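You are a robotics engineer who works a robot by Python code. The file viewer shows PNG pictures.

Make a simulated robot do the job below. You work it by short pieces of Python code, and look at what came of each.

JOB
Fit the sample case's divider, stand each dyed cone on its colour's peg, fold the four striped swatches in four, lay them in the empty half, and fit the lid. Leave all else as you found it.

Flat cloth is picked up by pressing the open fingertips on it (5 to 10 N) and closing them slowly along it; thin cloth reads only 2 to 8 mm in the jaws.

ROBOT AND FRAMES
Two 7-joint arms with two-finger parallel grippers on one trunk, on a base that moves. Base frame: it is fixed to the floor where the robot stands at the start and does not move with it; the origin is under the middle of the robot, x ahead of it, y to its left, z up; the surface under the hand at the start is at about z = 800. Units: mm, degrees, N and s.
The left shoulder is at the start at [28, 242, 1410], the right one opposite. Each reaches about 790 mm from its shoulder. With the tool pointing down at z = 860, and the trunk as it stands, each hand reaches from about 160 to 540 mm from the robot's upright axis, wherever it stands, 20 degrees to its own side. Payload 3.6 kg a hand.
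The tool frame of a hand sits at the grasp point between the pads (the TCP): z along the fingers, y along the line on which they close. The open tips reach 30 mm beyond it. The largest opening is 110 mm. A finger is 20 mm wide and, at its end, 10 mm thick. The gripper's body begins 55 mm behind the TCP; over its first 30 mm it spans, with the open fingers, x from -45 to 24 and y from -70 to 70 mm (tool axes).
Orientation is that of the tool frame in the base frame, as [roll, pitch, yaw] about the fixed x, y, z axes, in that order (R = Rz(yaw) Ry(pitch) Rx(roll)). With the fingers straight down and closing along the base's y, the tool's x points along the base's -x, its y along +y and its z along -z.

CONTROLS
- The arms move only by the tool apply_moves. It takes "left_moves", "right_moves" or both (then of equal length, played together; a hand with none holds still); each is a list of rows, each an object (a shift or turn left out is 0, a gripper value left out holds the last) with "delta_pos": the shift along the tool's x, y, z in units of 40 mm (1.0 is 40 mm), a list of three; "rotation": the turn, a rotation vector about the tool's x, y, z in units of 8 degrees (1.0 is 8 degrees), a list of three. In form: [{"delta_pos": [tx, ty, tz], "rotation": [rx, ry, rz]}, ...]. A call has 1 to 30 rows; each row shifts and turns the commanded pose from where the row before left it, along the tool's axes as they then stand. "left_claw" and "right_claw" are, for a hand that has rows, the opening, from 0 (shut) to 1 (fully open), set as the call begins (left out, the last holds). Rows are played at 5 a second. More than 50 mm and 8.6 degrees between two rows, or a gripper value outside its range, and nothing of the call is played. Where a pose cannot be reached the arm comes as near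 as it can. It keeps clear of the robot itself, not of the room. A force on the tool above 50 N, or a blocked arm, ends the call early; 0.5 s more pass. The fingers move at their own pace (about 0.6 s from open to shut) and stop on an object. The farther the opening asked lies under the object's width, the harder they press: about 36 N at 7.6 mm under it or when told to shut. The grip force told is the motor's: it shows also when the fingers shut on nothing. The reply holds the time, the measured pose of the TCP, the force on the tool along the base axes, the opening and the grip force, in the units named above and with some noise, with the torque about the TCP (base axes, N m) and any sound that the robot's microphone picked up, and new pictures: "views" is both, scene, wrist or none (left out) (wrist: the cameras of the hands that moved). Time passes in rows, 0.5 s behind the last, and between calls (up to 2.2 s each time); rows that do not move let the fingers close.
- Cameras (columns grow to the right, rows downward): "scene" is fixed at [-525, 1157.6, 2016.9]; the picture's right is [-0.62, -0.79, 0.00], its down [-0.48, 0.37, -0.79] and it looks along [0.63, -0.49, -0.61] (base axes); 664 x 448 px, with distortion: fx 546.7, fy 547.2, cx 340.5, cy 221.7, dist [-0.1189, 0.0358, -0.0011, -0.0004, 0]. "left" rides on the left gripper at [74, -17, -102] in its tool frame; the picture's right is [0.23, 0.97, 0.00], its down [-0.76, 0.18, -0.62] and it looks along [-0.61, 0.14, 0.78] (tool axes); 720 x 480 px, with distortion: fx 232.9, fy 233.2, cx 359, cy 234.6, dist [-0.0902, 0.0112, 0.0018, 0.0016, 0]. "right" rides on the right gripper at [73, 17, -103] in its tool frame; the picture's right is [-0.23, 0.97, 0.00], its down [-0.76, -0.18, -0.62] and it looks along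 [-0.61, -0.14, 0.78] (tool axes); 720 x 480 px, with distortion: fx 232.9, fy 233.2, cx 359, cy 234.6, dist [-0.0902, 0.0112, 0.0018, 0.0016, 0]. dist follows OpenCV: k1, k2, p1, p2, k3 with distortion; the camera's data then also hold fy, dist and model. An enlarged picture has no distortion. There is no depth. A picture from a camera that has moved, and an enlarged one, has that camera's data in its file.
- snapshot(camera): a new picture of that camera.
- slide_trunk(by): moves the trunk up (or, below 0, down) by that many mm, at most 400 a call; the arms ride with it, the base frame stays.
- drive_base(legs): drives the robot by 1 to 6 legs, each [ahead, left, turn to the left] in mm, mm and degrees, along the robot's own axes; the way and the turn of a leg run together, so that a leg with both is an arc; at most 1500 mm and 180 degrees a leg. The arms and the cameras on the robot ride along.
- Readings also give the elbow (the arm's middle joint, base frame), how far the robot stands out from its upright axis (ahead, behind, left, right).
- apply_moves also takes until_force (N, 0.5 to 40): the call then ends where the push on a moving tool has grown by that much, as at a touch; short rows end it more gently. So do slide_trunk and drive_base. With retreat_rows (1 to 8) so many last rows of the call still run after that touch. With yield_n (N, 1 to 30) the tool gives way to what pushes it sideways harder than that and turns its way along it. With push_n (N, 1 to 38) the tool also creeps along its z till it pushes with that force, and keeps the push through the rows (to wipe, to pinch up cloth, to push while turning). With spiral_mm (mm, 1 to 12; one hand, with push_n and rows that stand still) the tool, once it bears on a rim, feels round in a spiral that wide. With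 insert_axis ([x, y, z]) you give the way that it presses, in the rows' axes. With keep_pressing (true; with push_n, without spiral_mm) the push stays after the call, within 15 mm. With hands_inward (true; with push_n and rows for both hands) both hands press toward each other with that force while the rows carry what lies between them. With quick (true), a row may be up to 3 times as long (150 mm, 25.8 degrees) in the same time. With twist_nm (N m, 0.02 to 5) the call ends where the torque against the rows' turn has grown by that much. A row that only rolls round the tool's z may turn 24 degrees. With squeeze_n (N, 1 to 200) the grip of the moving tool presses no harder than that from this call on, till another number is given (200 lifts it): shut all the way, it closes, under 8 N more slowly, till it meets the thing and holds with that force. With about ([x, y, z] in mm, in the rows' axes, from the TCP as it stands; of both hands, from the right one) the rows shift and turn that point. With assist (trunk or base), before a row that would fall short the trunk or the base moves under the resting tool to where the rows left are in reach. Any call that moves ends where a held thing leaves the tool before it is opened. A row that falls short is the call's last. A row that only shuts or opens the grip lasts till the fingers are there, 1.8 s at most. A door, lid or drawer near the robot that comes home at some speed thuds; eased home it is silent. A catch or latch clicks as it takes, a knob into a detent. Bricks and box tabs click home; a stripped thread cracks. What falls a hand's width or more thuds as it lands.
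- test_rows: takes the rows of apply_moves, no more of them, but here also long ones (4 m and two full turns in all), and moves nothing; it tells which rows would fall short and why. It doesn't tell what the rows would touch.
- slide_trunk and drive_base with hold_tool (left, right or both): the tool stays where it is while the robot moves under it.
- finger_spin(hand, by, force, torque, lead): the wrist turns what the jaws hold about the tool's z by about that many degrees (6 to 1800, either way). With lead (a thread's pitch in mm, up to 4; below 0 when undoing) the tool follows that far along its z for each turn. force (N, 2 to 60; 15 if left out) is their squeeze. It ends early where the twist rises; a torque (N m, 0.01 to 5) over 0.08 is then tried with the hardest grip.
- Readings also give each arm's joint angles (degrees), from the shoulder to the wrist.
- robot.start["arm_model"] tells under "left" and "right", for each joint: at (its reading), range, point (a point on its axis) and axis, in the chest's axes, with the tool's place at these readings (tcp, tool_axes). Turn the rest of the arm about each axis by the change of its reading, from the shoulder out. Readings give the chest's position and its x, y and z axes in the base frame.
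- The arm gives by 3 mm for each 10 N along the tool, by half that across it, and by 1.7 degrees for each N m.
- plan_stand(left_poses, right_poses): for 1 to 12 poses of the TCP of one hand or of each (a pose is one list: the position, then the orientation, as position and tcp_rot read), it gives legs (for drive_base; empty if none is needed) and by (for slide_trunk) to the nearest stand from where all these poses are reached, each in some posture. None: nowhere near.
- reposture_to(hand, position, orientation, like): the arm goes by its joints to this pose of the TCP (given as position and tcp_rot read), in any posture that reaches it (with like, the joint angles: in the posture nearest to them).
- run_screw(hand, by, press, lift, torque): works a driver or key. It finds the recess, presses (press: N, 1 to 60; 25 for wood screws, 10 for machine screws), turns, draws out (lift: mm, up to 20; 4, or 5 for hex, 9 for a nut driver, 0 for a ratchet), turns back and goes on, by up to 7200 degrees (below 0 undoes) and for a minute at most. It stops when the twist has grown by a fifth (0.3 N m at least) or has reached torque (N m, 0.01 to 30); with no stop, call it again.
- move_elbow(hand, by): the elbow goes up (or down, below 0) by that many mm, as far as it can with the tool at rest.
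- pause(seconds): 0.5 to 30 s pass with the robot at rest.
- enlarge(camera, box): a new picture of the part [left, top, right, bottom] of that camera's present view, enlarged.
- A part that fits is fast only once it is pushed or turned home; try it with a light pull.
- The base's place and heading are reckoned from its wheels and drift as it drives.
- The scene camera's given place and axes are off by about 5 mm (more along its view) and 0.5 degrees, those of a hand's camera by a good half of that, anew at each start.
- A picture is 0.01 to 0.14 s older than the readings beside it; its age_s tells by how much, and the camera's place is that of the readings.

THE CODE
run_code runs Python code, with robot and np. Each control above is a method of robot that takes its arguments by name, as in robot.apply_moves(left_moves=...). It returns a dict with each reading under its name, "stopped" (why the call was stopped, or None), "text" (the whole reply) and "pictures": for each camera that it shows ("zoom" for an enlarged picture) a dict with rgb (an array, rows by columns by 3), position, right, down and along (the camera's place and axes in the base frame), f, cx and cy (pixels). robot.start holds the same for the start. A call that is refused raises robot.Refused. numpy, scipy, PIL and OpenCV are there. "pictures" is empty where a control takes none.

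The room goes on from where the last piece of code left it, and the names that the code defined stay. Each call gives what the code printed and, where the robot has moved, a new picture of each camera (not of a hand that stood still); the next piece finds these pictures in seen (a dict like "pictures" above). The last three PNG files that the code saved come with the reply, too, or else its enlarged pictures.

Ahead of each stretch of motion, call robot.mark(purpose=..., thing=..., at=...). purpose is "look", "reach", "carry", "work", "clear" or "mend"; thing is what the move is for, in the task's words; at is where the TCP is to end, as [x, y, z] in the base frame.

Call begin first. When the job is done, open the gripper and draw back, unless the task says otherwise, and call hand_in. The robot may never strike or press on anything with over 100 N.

Request:
begin()

```text
The code runs in /workdir/runs/start0.
time: 0.0
left_position: [396.8, 109.1, 1039.0]
left_tcp_rot: [-179.6, 0.0, 179.9]
left_ft_force: [0.0, 0.0, 0.0]
left_ft_torque: [0.0, 0.0, 0.0]
left_gripper_width: 110.0
left_gripper_force: 0.1
left_joint angles: [18.2, -5.1, -19.4, 99.9, 73.4, -161.5, 92.6]
left_elbow: [144.7, 203.9, 1122.0]
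right_position: [471.4, -251.4, 1070.0]
right_tcp_rot: [179.7, 0.5, 179.9]
right_ft_force: [0.0, 0.0, 0.0]
right_ft_torque: [0.0, 0.0, 0.0]
right_gripper_width: 110.0
right_gripper_force: 0.0
right_joint angles: [31.8, -12.9, 16.4, 89.8, 93.7, 154.2, 97.2]
right_elbow: [207.0, -180.1, 1161.0]
trunk travel left (down, up): [-524.0, 239.0]
robot x, y, heading: [0.3, 1.0, 0.0]
stands out: [520.0, 280.0, 300.0, 320.0]
chest position: [8.0, 0.2, 1410.3]
chest axes: [[0.9998, 0.0, -0.0213], [0.0, 1.0, 0.0], [0.0213, 0.0, 0.9998]]
at 0 s; pictures: scene, right, left
```

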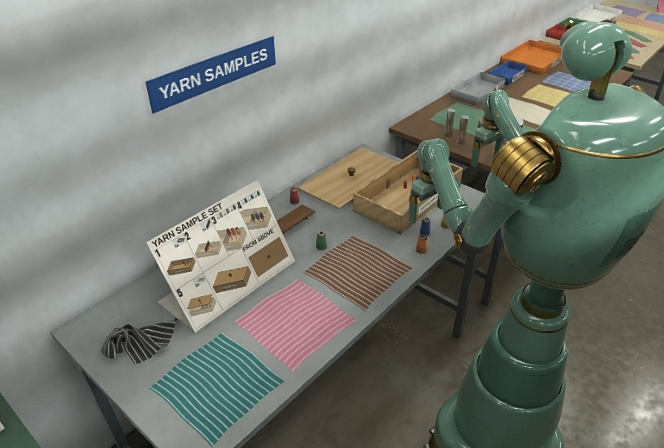

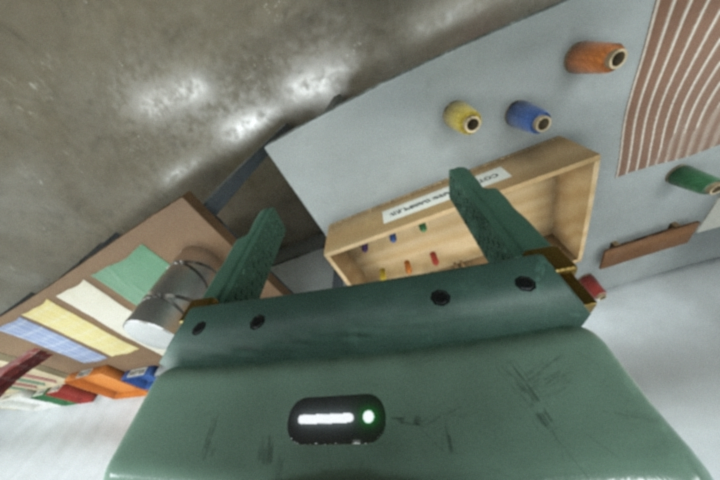

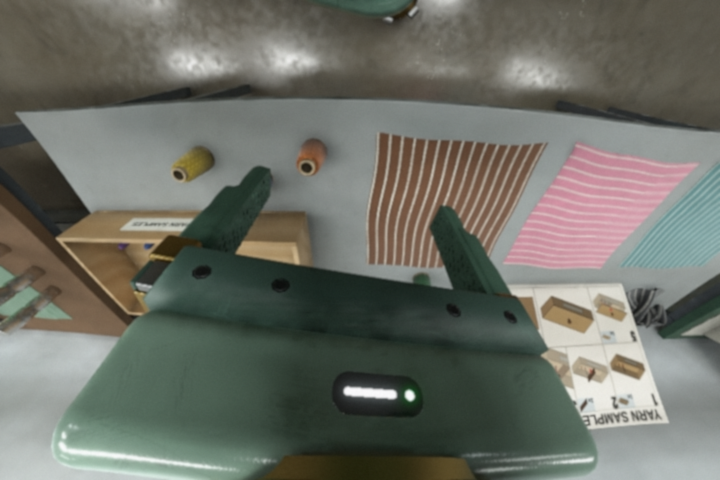

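```python
import numpy as np, cv2
from PIL import Image
print(robot.start.keys())
print({k:(v if k!='rgb' else v.shape) for k,v in robot.start['pictures']['scene'].items()})
print(robot.start['arm_model'])
for i,b in enumerate([[135,170,305,340],[270,130,480,270],[80,270,300,448]]):
    r=robot.enlarge(camera='scene',box=b)
    z=r['pictures']['zoom']
    print({k:(v if k!='rgb' else v.shape) for k,v in z.items()})
    Image.fromarray(z['rgb']).save(f'z{i}.png')
```

```text
dict_keys(['stopped', 'text', 'time', 'left_position', 'left_tcp_rot', 'left_ft_force', 'left_ft_torque', 'left_gripper_width', 'left_gripper_force', 'left_joint angles', 'left_elbow', 'right_position', 'right_tcp_rot', 'right_ft_force', 'right_ft_torque', 'right_gripper_width', 'right_gripper_force', 'right_joint angles', 'right_elbow', 'trunk travel left (down, up)', 'robot x, y, heading', 'stands out', 'chest position', 'chest axes', 'pictures', 'arm_model'])
{'position': array([-525. , 1157.6, 2016.9]), 'right': array([-0.616 , -0.7878,  0.    ]), 'down': array([-0.4785,  0.3742, -0.7944]), 'along': array([ 0.6258, -0.4893, -0.6074]), 'f': 546.7, 'cx': 340.5, 'cy': 221.7, 'fy': 547.2, 'dist': array([-0.1189,  0.0358, -0.0011, -0.0004,  0.    ]), 'model': 'radial', 'age_s': 0.1, 'rgb': (448, 664, 3)}
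{'left': {'at': [18.22, -5.14, -19.45, 99.86, 73.44, -161.47, 92.63], 'range': [[-66.0, 170.0], [-23.0, 147.0], [-147.0, 147.0], [2.0, 144.0], [-164.0, 164.0], [-164.0, 164.0], [-172.0, 172.0]], 'point': [[19.5, 173.7, 0.2], [19.5, 241.8, 0.2], [48.6, 233.4, -88.3], [142.6, 204.1, -285.5], [231.5, 171.2, -266.7], [392.1, 110.3, -172.6], [393.2, 109.9, -227.6]], 'axis': [[0.0, -1.0, 0.0], [0.9497, 0.0, 0.313], [-0.3118, 0.0895, 0.9459], [-0.3426, -0.9392, -0.024], [-0.8198, 0.3113, -0.4806], [-0.8755, 0.0442, 0.4812], [-0.0214, 0.0069, 0.9997]], 'slides': [False, False, False, False, False, False, False], 'tcp': [396.1, 108.9, -362.5], 'tool_axes': [[-0.9998, 0.0012, -0.0214], [0.0013, 1.0, -0.0069], [0.0214, -0.0069, -0.9997]]}, 'right': {'at': [31.79, -12.92, 16.37, 89.78, 93.73, 154.2, 97.18], 'range': [[-66.0, 170.0], [-23.0, 147.0], [-147.0, 147.0], [2.0, 144.0], [-164.0, 164.0], [-164.0, 164.0], [-172.0, 172.0]], 'point': [[19.5, -173.6, 0.3], [19.5, -241.7, 0.3], [67.6, -220.7, -77.3], [204.5, -179.9, -245.0], [297.8, -198.6, -227.8], [464.3, -252.3, -139.8], [466.0, -252.0, -194.8]], 'axis': [[0.0, -1.0, 0.0], [-0.8497, 0.0, -0.5272], [0.5138, 0.2235, -0.8283], [-0.1264, -0.9352, -0.3308], [0.8505, -0.2738, 0.4492], [0.8737, 0.1098, -0.4739], [0.0298, 0.0047, -0.9995]], 'slides': [False, False, False, False, False, False, False], 'tcp': [470.0, -251.4, -329.7], 'tool_axes': [[-0.9996, 0.0009, -0.0298], [0.0008, 1.0, 0.0048], [0.0298, 0.0047, -0.9995]]}}
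{'position': array([-525. , 1157.6, 2016.9]), 'right': array([-0.616 , -0.7878,  0.    ]), 'down': array([-0.4785,  0.3742, -0.7944]), 'along': array([ 0.6258, -0.4893, -0.6074]), 'f': 1408.9, 'cx': 648.5, 'cy': 135.1, 'age_s': 0.1, 'rgb': (447, 664, 3)}
{'position': array([-525. , 1157.6, 2016.9]), 'right': array([-0.616 , -0.7878,  0.    ]), 'down': array([-0.4785,  0.3742, -0.7944]), 'along': array([ 0.6258, -0.4893, -0.6074]), 'f': 1713.2, 'cx': 221.8, 'cy': 292.0, 'age_s': 0.1, 'rgb': (447, 664, 3)}
{'position': array([-525. , 1157.6, 2016.9]), 'right': array([-0.616 , -0.7878,  0.    ]), 'down': array([-0.4785,  0.3742, -0.7944]), 'along': array([ 0.6258, -0.4893, -0.6074]), 'f': 1294.1, 'cx': 702.9, 'cy': -114.5, 'age_s': 0.1, 'rgb': (447, 664, 3)}
at 0 s; pictures: z0.png, z1.png, z2.png
```

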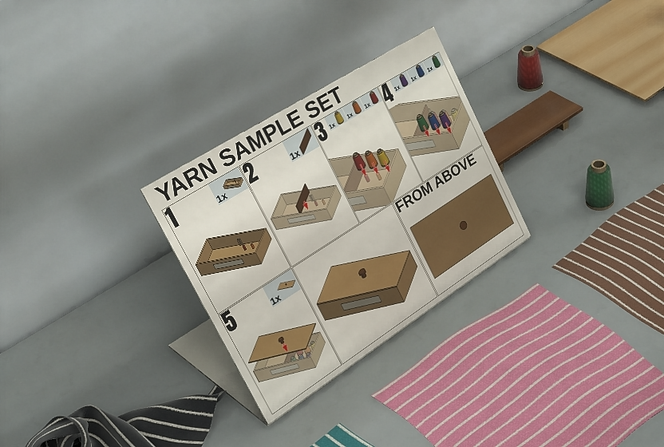

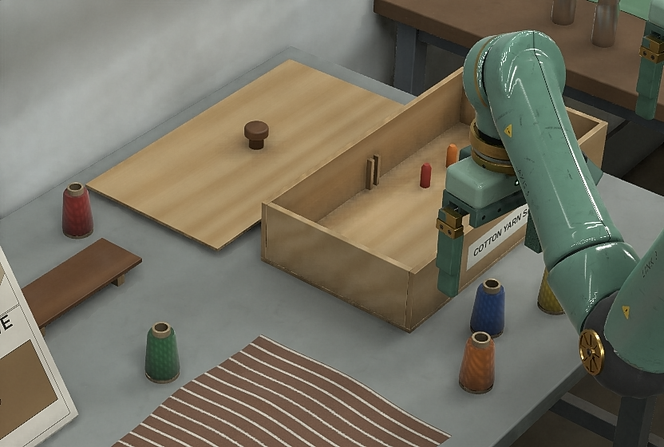

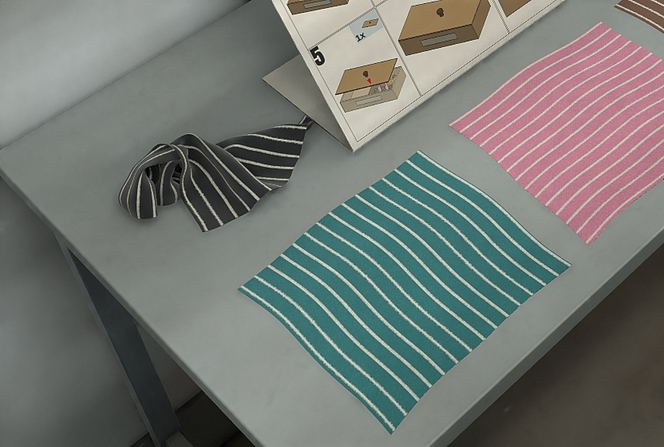

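```python
def zoom(cam,b,name):
    r=robot.enlarge(camera=cam,box=b)
    z=r['pictures']['zoom']
    Image.fromarray(z['rgb']).save(name+'.png')
    return z
Z={}
Z['a']=zoom('scene',[185,178,295,252],'z0')
Z['b']=zoom('scene',[370,130,480,204],'z1')
Z['c']=zoom('scene',[380,190,490,264],'z2')
```

```text
at 0 s; pictures: z0.png, z1.png, z2.png
```

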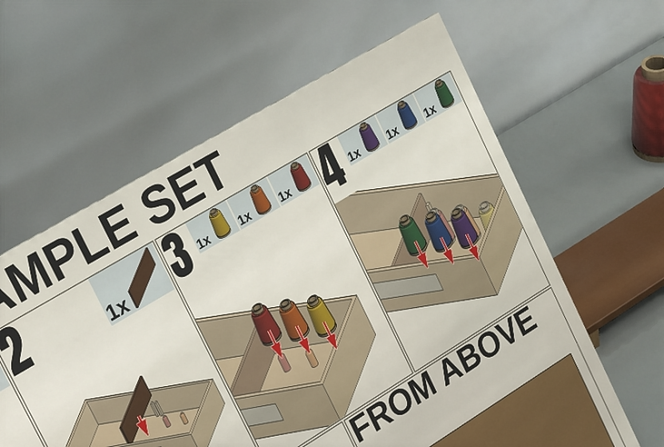

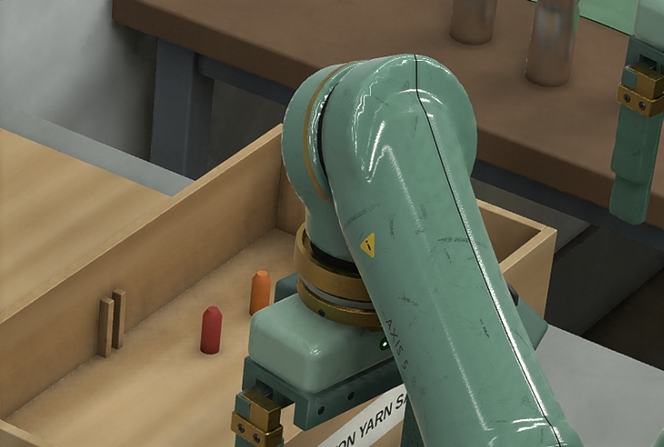

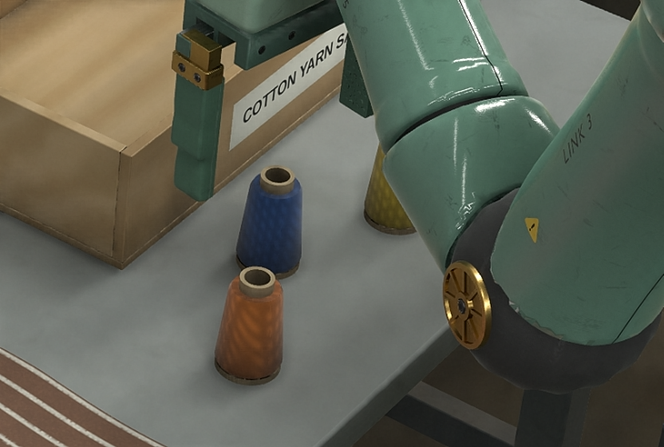

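```python
Z['d']=zoom('right',[310,120,620,326],'z0')
Z['e']=zoom('right',[540,130,720,330],'z1')
Z['f']=zoom('left',[20,100,340,313],'z2')
```

```text
at 0 s; pictures: z0.png, z1.png, z2.png
```

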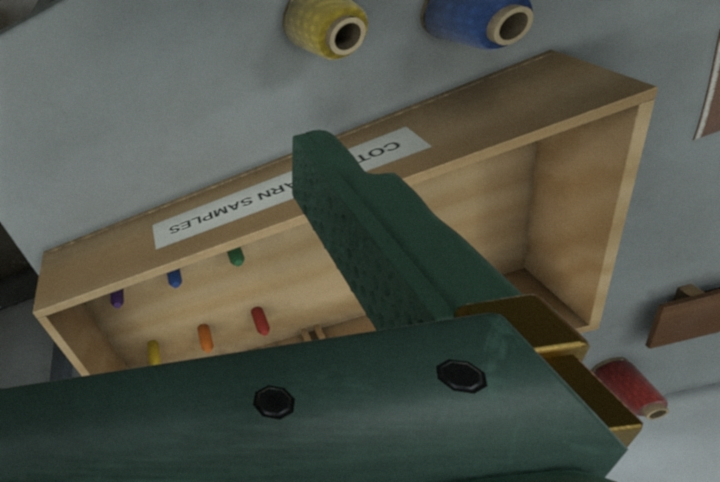

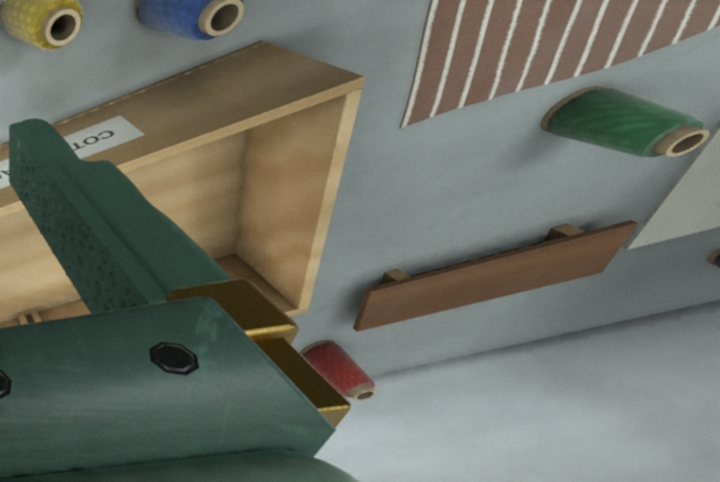

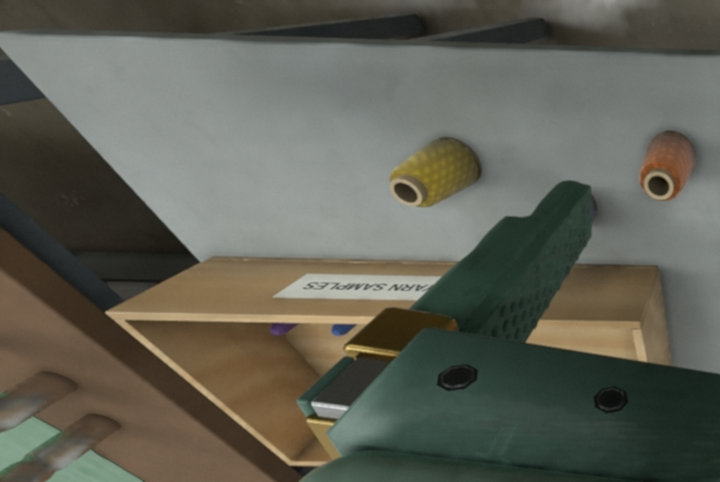

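```python
from scipy.spatial.transform import Rotation as Rot
def ray(p,u,v):
    fx=p['f']; fy=p.get('fy',fx)
    if p.get('dist') is not None:
        K=np.array([[fx,0,p['cx']],[0,fy,p['cy']],[0,0,1.]])
        x,y=cv2.undistortPointsIter(np.array([[[u,v]]],float),K,np.array(p['dist'],float),None,None,(3,100,1e-9))[0,0]
    else:
        x=(u-p['cx'])/fx; y=(v-p['cy'])/fy
    d=x*np.array(p['right'])+y*np.array(p['down'])+np.array(p['along'])
    return np.array(p['position'],float),d/np.linalg.norm(d)
def onz(p,u,v,z=800):
    o,d=ray(p,u,v); return o+d*(z-o[2])/d[2]
def proj(p,X):
    X=np.atleast_2d(np.array(X,float))-np.array(p['position'])
    c=np.stack([X@p['right'],X@p['down'],X@p['along']],1)
    fx=p['f']; fy=p.get('fy',fx)
    K=np.array([[fx,0,p['cx']],[0,fy,p['cy']],[0,0,1.]])
    d=np.array(p['dist'],float) if p.get('dist') is not None else np.zeros(5)
    return cv2.projectPoints(c,np.zeros(3),np.zeros(3),K,d)[0][:,0,:].squeeze()
def tri(obs):
    A=np.zeros((3,3));b=np.zeros(3);rs=[]
    for p,u,v in obs:
        o,d=ray(p,u,v);M=np.eye(3)-np.outer(d,d);A+=M;b+=M@o;rs.append((o,M))
    X=np.linalg.solve(A,b)
    return X,[round(float(np.linalg.norm(M@(X-o))),1) for o,M in rs]
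def ortho(p,x0,x1,y0,y1,z=800,s=1.0,name=None,grid=50):
    # top view: up = +x, left = +y
    W=int((y1-y0)*s);H=int((x1-x0)*s)
    yy,xx=np.meshgrid(y1-(np.arange(W)+.5)/s,x1-(np.arange(H)+.5)/s)
    P=np.stack([xx.ravel(),yy.ravel(),np.full(xx.size,z)],1)
    X=P-np.array(p['position'])
    a=X@p['along']; x=(X@p['right'])/a; y=(X@p['down'])/a
    bad=a<=1
    if p.get('dist') is not None:
        k1,k2,p1,p2,k3=p['dist']; r2=x*x+y*y; bad|=r2>6
        q=1+k1*r2+k2*r2*r2+k3*r2**3
        x,y=x*q+2*p1*x*y+p2*(r2+2*x*x),y*q+p1*(r2+2*y*y)+2*p2*x*y
    u=x*p['f']+p['cx']; v=y*p.get('fy',p['f'])+p['cy']; u[bad]=-10
    im=cv2.remap(p['rgb'],u.reshape(H,W).astype(np.float32),v.reshape(H,W).astype(np.float32),cv2.INTER_CUBIC)
    if grid:
        for gx in range(int(np.ceil(x0/grid))*grid,int(x1)+1,grid):
            r=int((x1-gx)*s); cv2.putText(im,str(gx),(2,r+4),0,.38,(255,255,0),1)
            for gy in range(int(np.ceil(y0/grid))*grid,int(y1)+1,grid):
                cv2.drawMarker(im,(int((y1-gy)*s),r),(255,0,0),0,5,1)
        for gy in range(int(np.ceil(y0/grid))*grid,int(y1)+1,grid):
            cv2.putText(im,str(gy),(int((y1-gy)*s)-12,10),0,.38,(255,255,0),1)
    if name: Image.fromarray(im).save(name+'.png')
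    return im
np.set_printoptions(precision=1,suppress=True)
S0=robot.start['pictures']
Z['g']=zoom('right',[640,190,720,290],'z0')
ortho(S0['scene'],200,1100,-450,1350,s=0.7,name='o1',grid=100)
Z['h']=zoom('left',[490,260,700,440],'z2')
```

```text
at 0 s; pictures: z0.png, o1.png, z2.png
```

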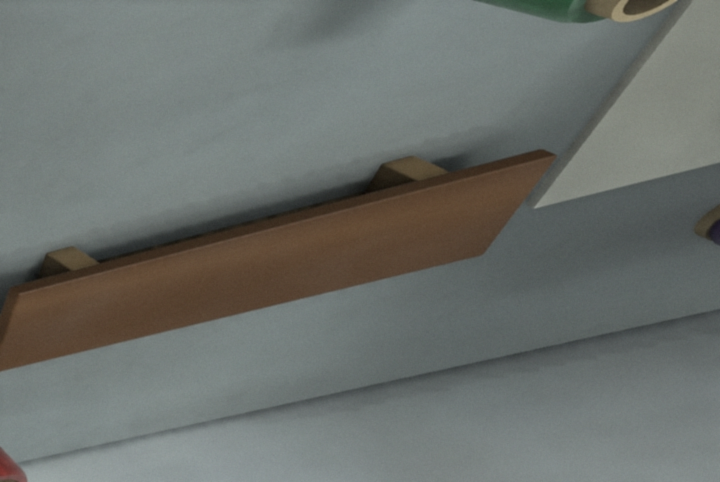

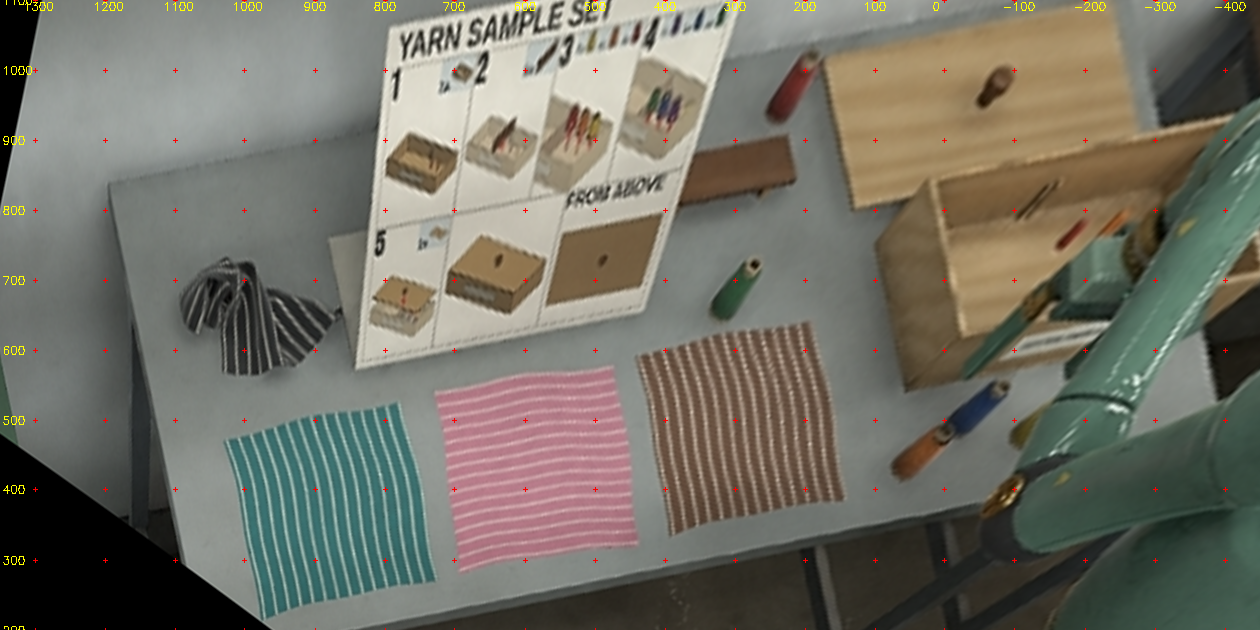

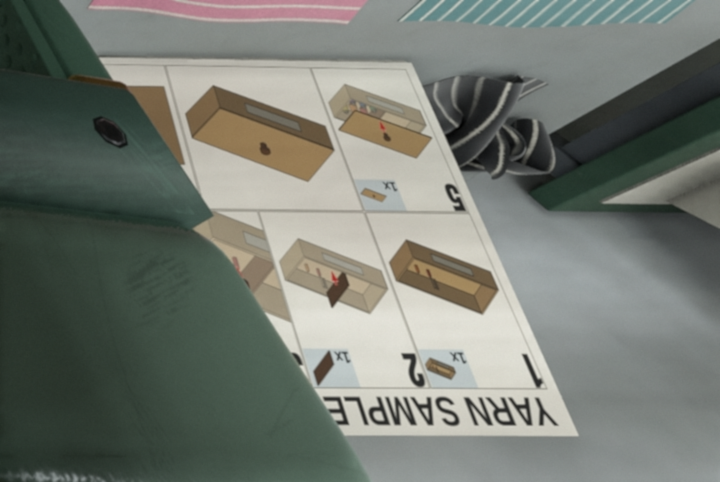

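```python
Z['s0']=zoom('scene',[135,170,305,340],'t')
Z['s1']=zoom('scene',[270,130,480,270],'t')
Z['s2']=zoom('scene',[80,270,300,448],'t')
s1=Z['s1']
P={
'case top FL':[(s1,411,274),(Z['d'],656,89)],
'case bot FL':[(s1,410,332),(Z['d'],552,51),(Z['f'],660,266)],
'case top BL':[(s1,262,204),(Z['d'],597,330)],
'case top FR':[(Z['b'],556,230),(Z['d'],33,313),(Z['f'],107,314)],
'case top BR':[(Z['b'],283,123),(Z['f'],292,466)],
'orange top':[(Z['c'],257,277),(Z['f'],658,185),(S0['right'],618,59)],
'blue top':[(Z['c'],277,176),(Z['d'],511,24)],
'yellow top':[(Z['d'],347,36),(Z['f'],406,192)],
'green top':[(s1,161,327),(Z['e'],686,143)],
'red top':[(s1,74,186),(Z['e'],364,393)],
'red peg':[(Z['b'],212,307),(Z['d'],264,335)],
'orange peg':[(Z['b'],261,271),(Z['d'],207,351)],
'div near right':[(s1,142,259),(Z['e'],368,293)],
'div far right':[(s1,102,239),(Z['e'],356,331)],
'brown BR':[(s1,261,335),(Z['e'],402,127),(S0['left'],369,264)],
'card top left':[(Z['s0'],140,189),(Z['h'],578,435)],
'card bot left':[(Z['s0'],270,425),(Z['h'],419,62)],
}
for k,o in P.items(): print(k,*tri(o))
print('purple base',onz(Z['g'],715,225,803))
print('div left',onz(Z['g'],556,156,820),onz(Z['g'],483,256,820),onz(Z['g'],19,293,820))
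print('card rear foot',onz(Z['g'],535,208,800))
print('lid',[onz(s1,*q,z=810) for q in [(87,186),(217,250),(290,59)]], onz(s1,257,128,845))
Z['k']=zoom('scene',[410,330,664,448],'z0')
Z['k']=zoom('scene',[90,300,190,367],'z1')
Z['l']=zoom('scene',[300,140,410,214],'z2')
```

```text
case top FL [552.   57.4 885.9] [10.7, 10.7]
case bot FL [551.6  54.1 806.1] [14.1, 10.2, 4.7]
case top BL [759.3  99.2 889.9] [13.0, 13.0]
case top FR [ 632.4 -347.9  893.9] [16.0, 10.6, 5.4]
case top BR [ 780.3 -252.3  927. ] [1.1, 1.1]
orange top [444.2  55.2 866.2] [13.1, 5.9, 9.2]
blue top [503.1 -20.  863.7] [10.8, 10.8]
yellow top [ 493.1 -112.7  874. ] [2.4, 2.4]
green top [664.1 317.3 868.8] [10.3, 10.3]
red top [944.2 237.9 871.1] [9.4, 9.4]
red peg [ 750.5 -159.3  847. ] [12.9, 12.9]
orange peg [ 760.6 -214.7  847.8] [12.2, 12.2]
div near right [827.1 225.7 827.1] [12.3, 12.3]
div far right [888. 240. 828.] [12.0, 12.0]
brown BR [650.4 189.4 806.4] [13.1, 10.3, 3.7]
card top left [ 728.7  869.3 1058. ] [3.7, 3.7]
card bot left [577.1 840.  799.7] [6.0, 6.0]
purple base [906.5 604.7 803. ]
div left [813.5 452.4 820. ] [881. 469. 820.] [855.2 249.5 820. ]
card rear foot [874.6 508.7 800. ]
lid [array([996.7, 183.7, 810. ]), array([787.3, 138.9, 810. ]), array([1085.5, -223.8,  810. ])] [928.3 -36.3 845. ]
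at 0 s; pictures: z0.png, z1.png, z2.png
```

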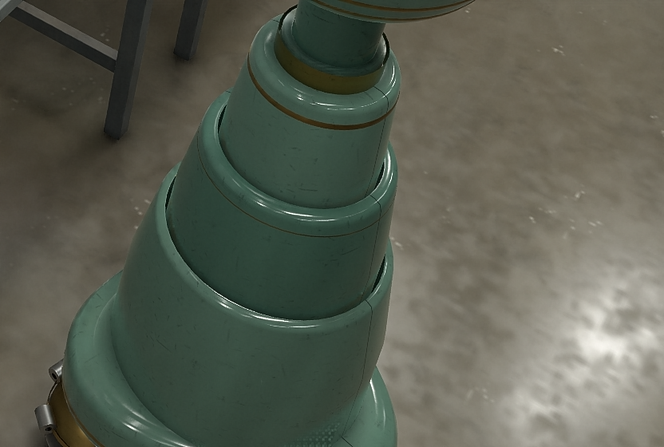

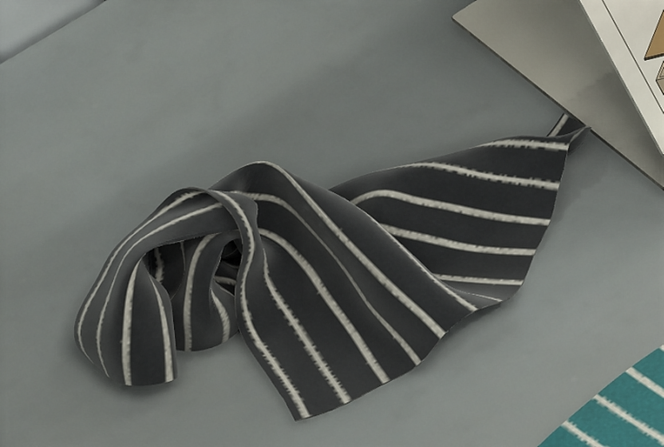

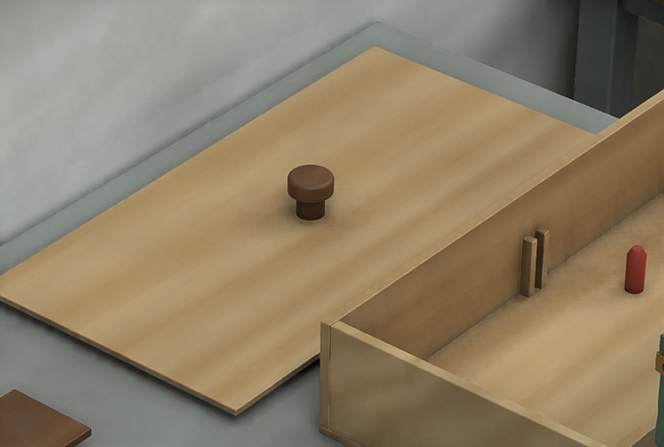

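```python
Z['m']=zoom('left',[350,110,570,290],'z0')
Z['n']=zoom('left',[490,120,720,290],'z1')
Z['o']=zoom('scene',[225,228,420,378],'z2')
```

```text
at 0 s; pictures: z0.png, z1.png, z2.png
```

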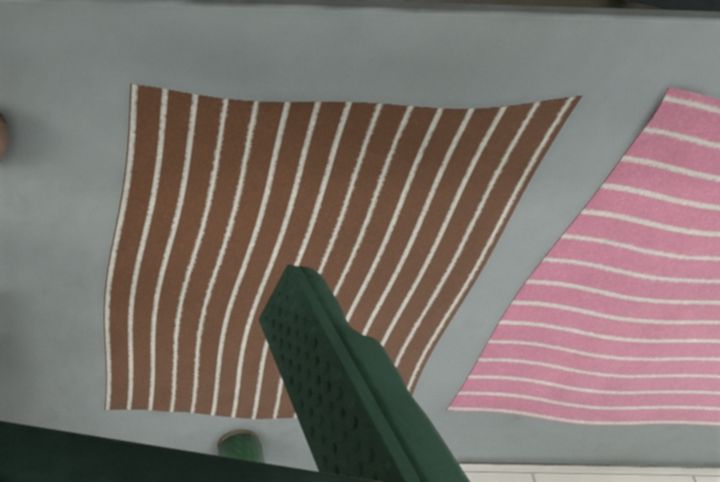

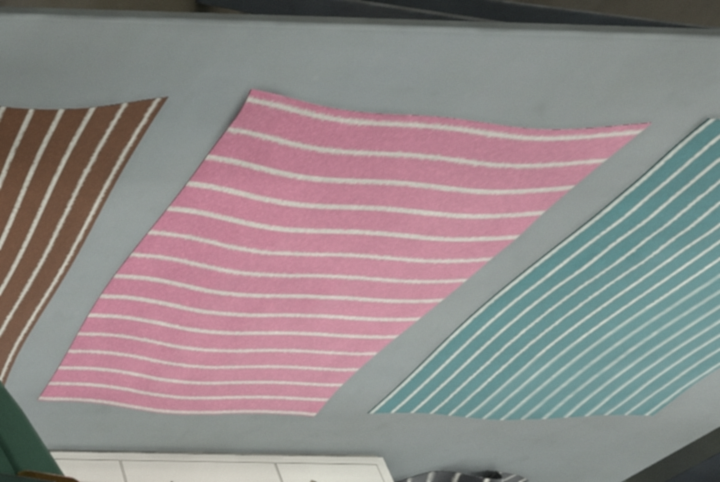

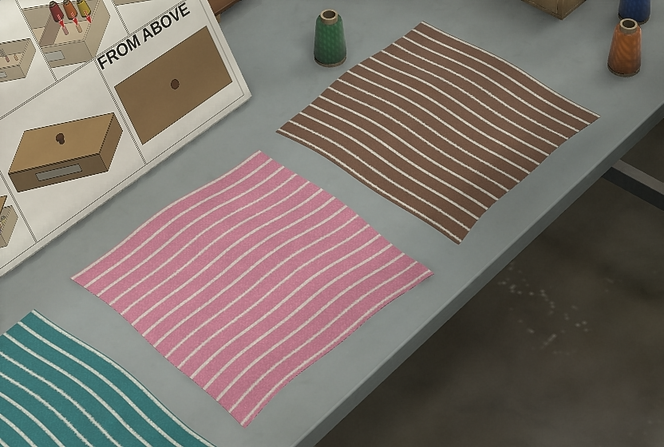

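```python
from scipy.optimize import least_squares
def camname(p):
    if 'cam' in p: return p['cam']
    if abs(p['position'][2]-2016.9)<1: return 'scene'
    return None
for k in 'deg': Z[k]['cam']='right'
for k in 'fhmn': Z[k]['cam']='left'
for k in S0: S0[k]['cam']=k
CAL={c:np.zeros(6) for c in('scene','left','right')}
def corr(p,cal=None,extra=None):
    c=camname(p); x=(cal or CAL)[c]
    R=np.stack([p['right'],p['down'],p['along']],1).astype(float)
    U,_,V=np.linalg.svd(R);R=U@V
    R2=R@Rot.from_rotvec(np.radians(x[3:])).as_matrix()
    pos=np.array(p['position'])+R@x[:3]
    if extra is not None:
        pos=pos+extra[:3]; R2=Rot.from_rotvec(np.radians(extra[3:])).as_matrix()@R2
    q=dict(p); q.update(position=pos,right=R2[:,0],down=R2[:,1],along=R2[:,2],cam=c); return q
del P['case top BR']
o_,m_,n_=Z['o'],Z['m'],Z['n']
P['brown BR']=[(o_,422,21),(Z['e'],402,127),(m_,106,409)]
P['brown FR']=[(o_,600,117),(m_,132,84)]
P['brown FL']=[(o_,460,244),(m_,582,96)]
P['pink FR']=[(o_,434,273),(n_,251,90)]
P['pink FL']=[(o_,244,428),(n_,651,124)]
P['pink BR']=[(o_,260,150),(n_,39,399)]
P['pink BL']=[(o_,71,278),(n_,316,415)]
P['teal BR']=[(o_,33,310),(n_,369,413)]
flat=[k for k in P if k[:4] in('brow','pink','teal')]+['case bot FL']
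names=list(P)
X0=np.array([tri(P[k])[0] for k in names])
def res(v):
    cal={'scene':v[:6],'left':v[6:12],'right':v[12:18]}; zt=v[18]; X=v[19:].reshape(-1,3); r=[]
    for k,x in zip(names,X):
        for p,u,w in P[k]:
            r+=list((proj(corr(p,cal),x)-[u,w])/2.0)
        if k in flat: r.append((x[2]-zt-(0 if k[0]=='c' else 1.5))/1.0)
    r+=list(v[:6]/[5,5,8,.5,.5,.5])+list(v[6:12]/[4,4,4,.4,.4,.4])+list(v[12:18]/[4,4,4,.4,.4,.4])+[(zt-800)/5]
    return np.array(r)
s=least_squares(res,np.r_[np.zeros(18),800,X0.ravel()],loss='soft_l1')
v=s.x;np.set_printoptions(precision=2);print(v[:19].round(2),s.cost)
CAL.update(scene=v[:6],left=v[6:12],right=v[12:18])
np.set_printoptions(precision=1)
for k in names: print(k,*tri([(corr(p),u,w) for p,u,w in P[k]]))
print('purple base',onz(corr(Z['g']),715,225,803))
print('div',onz(corr(Z['g']),556,156,822),onz(corr(Z['g']),483,256,822),onz(corr(Z['g']),19,293,822))
print('card rear foot',onz(corr(Z['g']),535,208,800))
print('lid',[onz(corr(s1),*q,z=810) for q in [(87,186),(217,250),(290,59)]], onz(corr(s1),257,128,840))
ortho(corr(S0['scene']),200,1150,-450,1350,s=0.7,name='o1',grid=100,z=v[18]);
```

```text
[ -0.89  -0.77   0.44   0.36  -0.35  -0.15   1.56   1.13  -1.63   0.01
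   0.52   0.08  -1.8   -2.24   3.53   0.2   -0.36  -0.01 801.89] 6.650222857017562
case top FL [561.5  56.8 885.3] [0.6, 0.6]
case bot FL [558.9  55.4 804.1] [1.0, 0.9, 1.4]
case top BL [773.5 100.3 886.3] [1.7, 1.7]
case top FR [ 646.3 -354.9  887.5] [0.6, 0.1, 0.6]
orange top [450.   55.9 865.9] [0.3, 0.5, 0.3]
blue top [511.7 -21.5 865. ] [0.6, 0.6]
yellow top [ 495.3 -114.2  866.2] [0.2, 0.2]
green top [674.9 318.5 866. ] [0.5, 0.5]
red top [961.6 240.3 866. ] [1.8, 1.8]
red peg [ 767.6 -162.2  841.3] [0.5, 0.5]
orange peg [ 779.7 -219.2  840.7] [0.2, 0.2]
div near right [841.4 227.2 822.7] [0.8, 0.8]
div far right [903.7 241.9 823. ] [0.5, 0.5]
brown BR [660.  190.9 803.2] [0.7, 0.2, 0.5]
card top left [ 729.3  877.3 1067.8] [0.3, 0.3]
card bot left [576.9 845.7 810.6] [0.3, 0.3]
brown FR [403.  139.1 801.3] [0.1, 0.1]
brown FL [348.  391.6 803.9] [0.6, 0.6]
pink FR [333.5 437.5 803. ] [0.2, 0.2]
pink FL [292.5 695.2 802.7] [0.2, 0.2]
pink BR [591.3 475.3 803.7] [0.1, 0.1]
pink BL [550.5 732.3 805. ] [0.1, 0.1]
teal BR [538.6 781.7 802.4] [0.1, 0.1]
purple base [894.6 577.5 803. ]
div [801.8 426.9 822. ] [866.9 442.  822. ] [842.4 230.8 822. ]
card rear foot [863.9 485.3 800. ]
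lid [array([1026.7,  181.1,  810. ]), array([814.2, 135.4, 810. ]), array([1121.3, -231.7,  810. ])] [965.9 -47.  840. ]
at 0 s; pictures: o1.png
```

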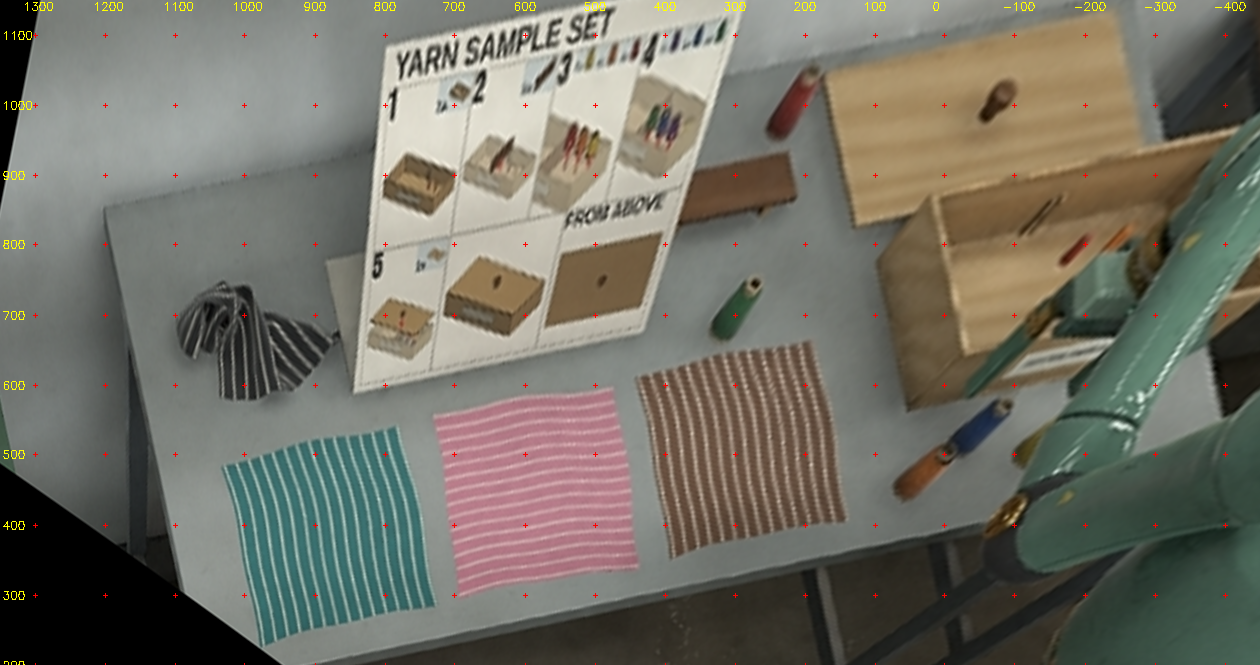

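```python
TH=11.62
RT=Rot.from_euler('z',TH,degrees=True).as_matrix()
def B(a,b,z): return RT@np.array([a,b,z],float)
def T(p): return RT.T@np.array(p,float)
for k in names: print(k,T(tri([(corr(p),u,w) for p,u,w in P[k]])[0]))
def eul(R): return Rot.from_matrix(R).as_euler('xyz',degrees=True)
def Rz(a): return Rot.from_euler('z',a,degrees=True).as_matrix()
def Ry(a): return Rot.from_euler('y',a,degrees=True).as_matrix()
def Rx(a): return Rot.from_euler('x',a,degrees=True).as_matrix()
D0=np.diag([-1.,1,-1])
for nm,h,p,R in [('div','left',(902,155,820),Rz(-90)@D0),('div','left',(902,155,820),Rz(90)@D0),('red','left',(990,42,845),D0),('red30','left',(990,42,845),Ry(-30)@D0),('red60','left',(990,42,845),Ry(-60)@D0),('knob','right',(937,-240,835),D0),('peg','right',(720,-430,860),D0),('far','left',(1300,42,845),D0)]:
    pose=[float(x) for x in list(B(*p))+list(eul(RT@R))]
    try:
        r=robot.plan_stand(**{h+'_poses':[pose]}); print(nm,r['text'] if r else r)
    except Exception as e: print(nm,e)
```

```text
case top FL [561.4 -57.5 885.3]
case bot FL [558.6 -58.3 804.1]
case top BL [777.8 -57.5 886.3]
case top FR [ 561.6 -477.8  887.5]
orange top [452.  -35.9 865.9]
blue top [ 496.9 -124.2  865. ]
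yellow top [ 462.2 -211.6  866.2]
green top [725.3 176.  866. ]
red top [990.3  41.7 866. ]
red peg [ 719.2 -313.5  841.3]
orange peg [ 719.6 -371.7  840.7]
div near right [869.9  53.1 822.7]
div far right [933.9  54.9 823. ]
brown BR [684.9  54.1 803.2]
card top left [ 891.1  712.4 1067.8]
card bot left [735.5 712.2 810.6]
brown FR [422.8  55.1 801.3]
brown FL [419.7 313.5 803.9]
pink FR [414.8 361.3 803. ]
pink FL [426.6 622.1 802.7]
pink BR [674.9 346.4 803.7]
pink BL [686.7 606.4 805. ]
teal BR [685.  657.2 802.4]
div legs: [[225.0, 75.0, 0.0], [0.0, 0.0, -15.0]]
by: -300.0
div legs: [[225.0, 75.0, 0.0], [0.0, 0.0, -15.0]]
by: -300.0
red legs: [[225.0, 150.0, 0.0], [0.0, 0.0, -60.0]]
by: -300.0
red30 legs: [[300.0, 0.0, 0.0], [0.0, 0.0, -15.0]]
by: -200.0
red60 legs: [[75.0, 0.0, 0.0], [0.0, 0.0, -15.0]]
by: -500.0
knob legs: [[300.0, 0.0, 0.0], [0.0, 0.0, 60.0]]
by: -200.0
peg legs: [[225.0, 0.0, 0.0]]
by: -300.0
far legs: None
by: None
at 0 s; pictures: scene
```

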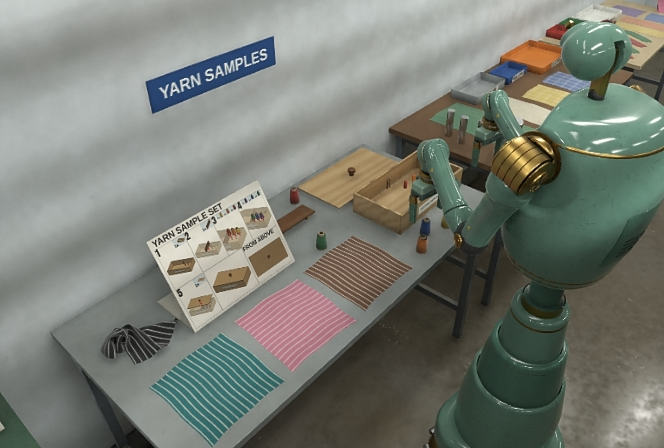

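```python
sc=corr(S0['scene'])
im=cv2.resize(sc['rgb'],None,fx=2,fy=2,interpolation=cv2.INTER_CUBIC)
t=np.linspace(0,2*np.pi,60)
for z,r in [(200,280),(400,200),(600,150),(700,130),(800,110),(900,100),(1100,150),(1250,200),(1410,200)]:
    uv=(proj(sc,np.stack([r*np.cos(t),r*np.sin(t),0*t+z],1))*2+.5).astype(np.int32)
    cv2.polylines(im,[uv],True,(255,0,0),1); cv2.putText(im,f'{z},{r}',tuple(int(a) for a in uv[15]),0,.45,(255,255,0),1)
Image.fromarray(im[0:896,700:1328]).save('o1.png')
AM=robot.start['arm_model']
def fk(h,q,full=False):
    m=AM[h]; R=np.eye(3); p=np.zeros(3); pts=[]; axs=[]
    for i in range(7):
        pt=np.array(m['point'][i]); ax=np.array(m['axis'][i]); ax=ax/np.linalg.norm(ax)
        pts.append(R@pt+p); axs.append(R@ax)
        Ri=Rot.from_rotvec(ax*np.radians(q[i]-m['at'][i])).as_matrix()
        p=R@(pt-Ri@pt)+p; R=R@Ri
    tcp=R@np.array(m['tcp'])+p; Rt=R@np.array(m['tool_axes']).T
    return (tcp,Rt,np.array(pts),np.array(axs)) if full else (tcp,Rt)
for h in('left','right'):
    tcp,Rt,pts,axs=fk(h,AM[h]['at'],True); print(np.linalg.norm(pts[3]-pts[1]),np.linalg.norm(pts[5]-pts[3]),np.linalg.norm(tcp-pts[5]))
    print(fk(h,[0]*7,True))
r=robot.test_rows(left_moves=[{'delta_pos':[-10,0,4]}]);print(r['text'])
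```

```text
313.3678190242259 289.47383301431586 189.94728216007724
(array([  19.9,  241.7, -789.8]), array([[-1.,  0.,  0.],
       [ 0.,  1., -0.],
       [-0., -0., -1.]]), array([[  19.5,  173.7,    0.2],
       [  19.5,  241.8,    0.2],
       [  19.5,  241.8,  -93.3],
       [  48.8,  241.7, -311.8],
       [  19.7,  241.7, -404. ],
       [  19.9,  241.8, -599.8],
       [  19.9,  241.7, -654.8]]), array([[ 0. , -1. ,  0. ],
       [ 1. ,  0. ,  0. ],
       [-0. , -0. ,  1. ],
       [ 0. , -1. , -0. ],
       [-0. , -0. ,  1. ],
       [-0. , -0.9,  0.5],
       [-0. ,  0. ,  1. ]]))
313.3948467987309 289.4906561531823 189.98765749384876
(array([  19.9, -241.7, -789.8]), array([[-1.,  0.,  0.],
       [-0.,  1., -0.],
       [-0., -0., -1.]]), array([[  19.5, -173.6,    0.3],
       [  19.5, -241.7,    0.3],
       [  19.5, -241.6,  -93.4],
       [  48.7, -241.7, -311.7],
       [  19.6, -241.7, -403.9],
       [  19.7, -241.6, -599.8],
       [  19.8, -241.7, -654.8]]), array([[ 0. , -1. ,  0. ],
       [-1. ,  0. , -0. ],
       [ 0. , -0. , -1. ],
       [ 0. , -1. ,  0. ],
       [ 0. , -0. , -1. ],
       [ 0. , -0.9, -0.5],
       [ 0. , -0. , -1. ]]))
left hand would fall short: row 1 (row 1: the arm is stretched; short by 252.0 mm and 0.0 degrees; no clear posture reaches the last pose from here; it does with the base 200.0 mm ahead and 0.0 to the left and the trunk moved by -300.0; with assist the robot looks for a place from which the rows are in reach)
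at 0 s; pictures: scene, o1.png
```

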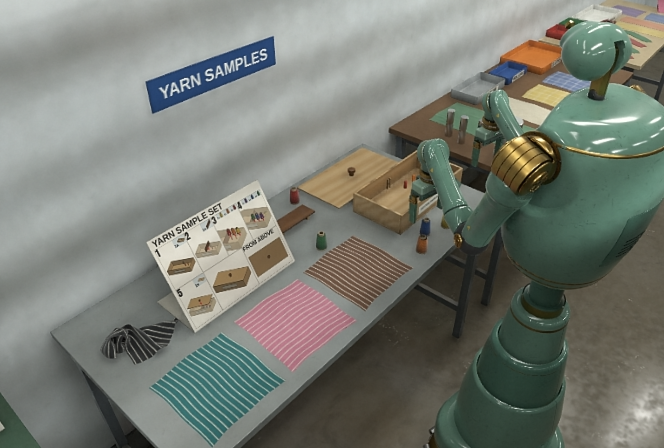

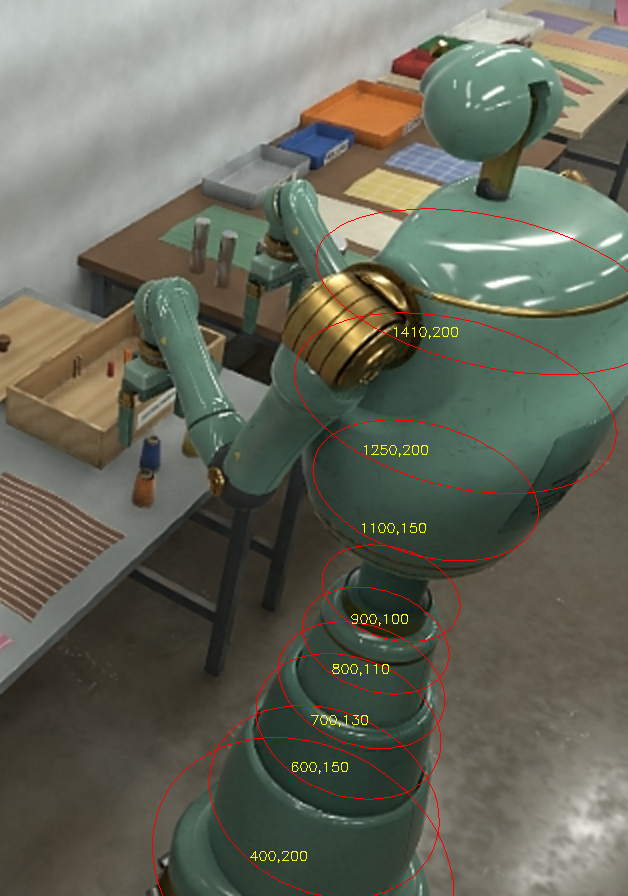

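```python
for nm,q,z in [('leg1',(457,337),0),('leg2',(487,305),0),('edge',(300,371),802),('edge',(440,260),802),('cornerR',(486,195),802),('back L',(52,332),802),('backR',(362,144),802)]:
    print(nm,T(onz(sc,*q,z)))
lc=corr(S0['left']); rc=corr(S0['right'])
print('edge by left',[T(onz(lc,*q,802)) for q in[(18,112),(300,98),(560,115)]],T(onz(rc,265,147,802)))
print('edge o',T(onz(corr(Z['o']),664,88,802)),T(onz(corr(Z['o']),290,447,802)))
g=corr(Z['g'])
print('purple',T(onz(g,695,231,803)),T(onz(g,719,206,803)),'wall',T(onz(g,719,310,802)),T(onz(g,30,461,802)))
s0=corr(Z['s0'])
print('card',T(onz(s0,530,237,806)),T(onz(s0,434,27,1068)),T(onz(s0,168,346,804)))
print('div',[T(onz(g,*q,823)) for q in[(556,156),(483,256),(19,293)]])
Z['k']=zoom('scene',[380,230,530,345],'z0')
Z['k']=zoom('scene',[20,330,200,448],'z1')
Z['p']=zoom('scene',[262,180,342,234],'z2')
```

```text
leg1 [ 436.9 -449.9    0. ]
leg2 [ 430.5 -735.4    0. ]
edge [414.9 605.1 802. ]
edge [375.6 -35.6 802. ]
cornerR [ 447.6 -489.5  802. ]
back L [1070.6 1000.9  802. ]
backR [1081.1 -488.   802. ]
edge by left [array([ 383.6, -491.6,  802. ]), array([380.6, -49.9, 802. ]), array([380.5, 314.4, 802. ])] [ 384.7 -495.8  802. ]
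edge o [394.9 -33.8 802. ] [380.3 609.4 802. ]
purple [993.8 378.9 803. ] [976.2 379.1 803. ] wall [1080.2  429.7  802. ] [1083.2  120.   802. ]
card [742.3 292.1 806. ] [ 890.7  292.  1068. ] [933.4 712.8 804. ]
div [array([869.9, 255. , 823. ]), array([936.4, 256.6, 823. ]), array([870.1,  55.3, 823. ])]
at 0 s; pictures: z0.png, z1.png, z2.png
```

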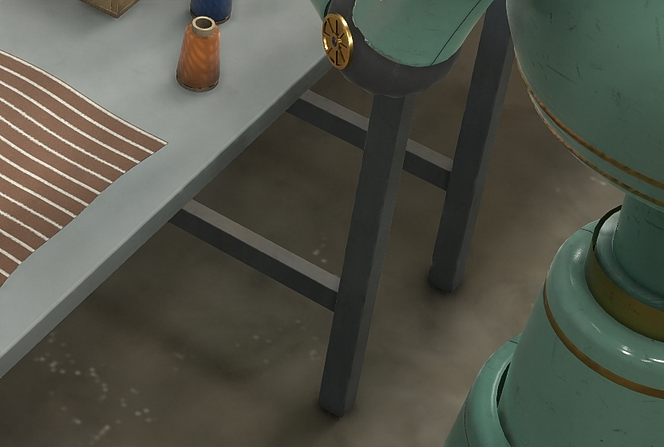

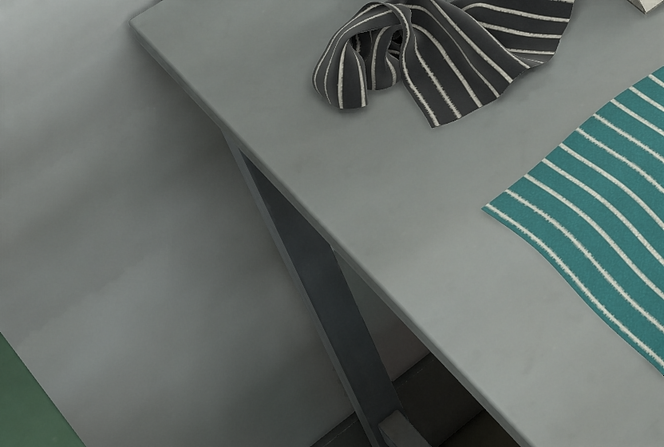

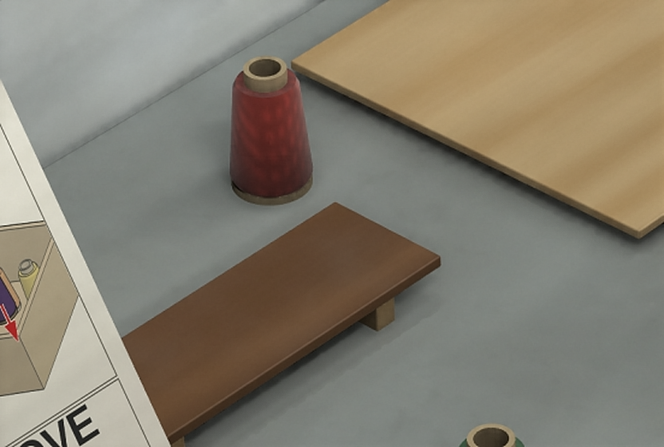

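```python
ST=dict(robot.start)
LOG=[]
def upd(r,show=True):
    global ST
    for k,v in r.items():
        if k not in('pictures',): ST[k]=v
    for k,p in r.get('pictures',{}).items():
        if k!='zoom': p['cam']=k
    LOG.append(r)
    if show: brief(r)
    return r
def pose(h): return np.array(ST[h+'_position'],float),Rot.from_euler('xyz',ST[h+'_tcp_rot'],degrees=True).as_matrix()
def brief(r):
    print('t',r.get('time'),'stopped:',r.get('stopped'))
    for h in('left','right'):
        if h+'_position' in r:
            p,R=pose(h)
            print(' ',h,'T',T(p),'rpy',eul(RT.T@R),'F',T(r[h+'_ft_force']),'M',np.round(T(r[h+'_ft_torque'])*100),'w',r[h+'_gripper_width'],'g',r[h+'_gripper_force'],'q',np.round(r[h+'_joint angles']).astype(int).tolist())
    known=('time','left_','right_','trunk travel','robot x','stands out','chest ')
    for l in r['text'].split('\n'):
        if not l.startswith(known): print('  #',l)
robot.mark(purpose='reach',thing='divider',at=[float(x) for x in B(902,155,820)])
r=upd(robot.slide_trunk(by=-200,hold_tool='both'))
print(r['text'])
```

```text
t 2.0 stopped: None
  left T [ 410.5   26.6 1039.5] rpy [-179.6    0.   168.3] F [-0.1  0.1 -0.2] M [-1. -2.  0.] w 110.0 g 0.1 q [25, 6, -31, 102, 94, -164, 110]
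  right T [ 411.1 -340.9 1070.5] rpy [179.7   0.5 168.3] F [-0.1 -0.3  0. ] M [ 4. -2.  1.] w 110.0 g 0.2 q [34, -15, 18, 92, 85, 160, 89]
  # right hand out of reach, approached as far as the arm can: row 1
time: 2.0
left_position: [396.7, 108.7, 1039.5]
left_tcp_rot: [-179.6, 0.0, 179.9]
left_ft_force: [-0.1, 0.1, -0.2]
left_ft_torque: [-0.01, -0.02, 0.0]
left_gripper_width: 110.0
left_gripper_force: 0.1
left_joint angles: [24.7, 6.0, -30.8, 102.0, 93.5, -164.0, 110.5]
left_elbow: [175.0, 258.9, 1117.1]
right_position: [471.3, -251.1, 1070.5]
right_tcp_rot: [179.7, 0.5, 179.9]
right_ft_force: [0.0, -0.3, 0.0]
right_ft_torque: [0.04, -0.01, 0.01]
right_gripper_width: 110.0
right_gripper_force: 0.2
right_joint angles: [33.6, -15.0, 18.3, 91.8, 84.6, 160.3, 88.9]
right_elbow: [214.0, -170.0, 1151.9]
right hand out of reach, approached as far as the arm can: row 1
trunk travel left (down, up): [-506.0, 257.0]
robot x, y, heading: [0.3, 1.0, 0.0]
stands out: [520.0, 280.0, 320.0, 320.0]
chest position: [9.6, 0.1, 1394.2]
chest axes: [[0.9997, 0.0, -0.0257], [0.0, 1.0, 0.0], [0.0257, 0.0, 0.9997]]
at 2 s; pictures: scene
```

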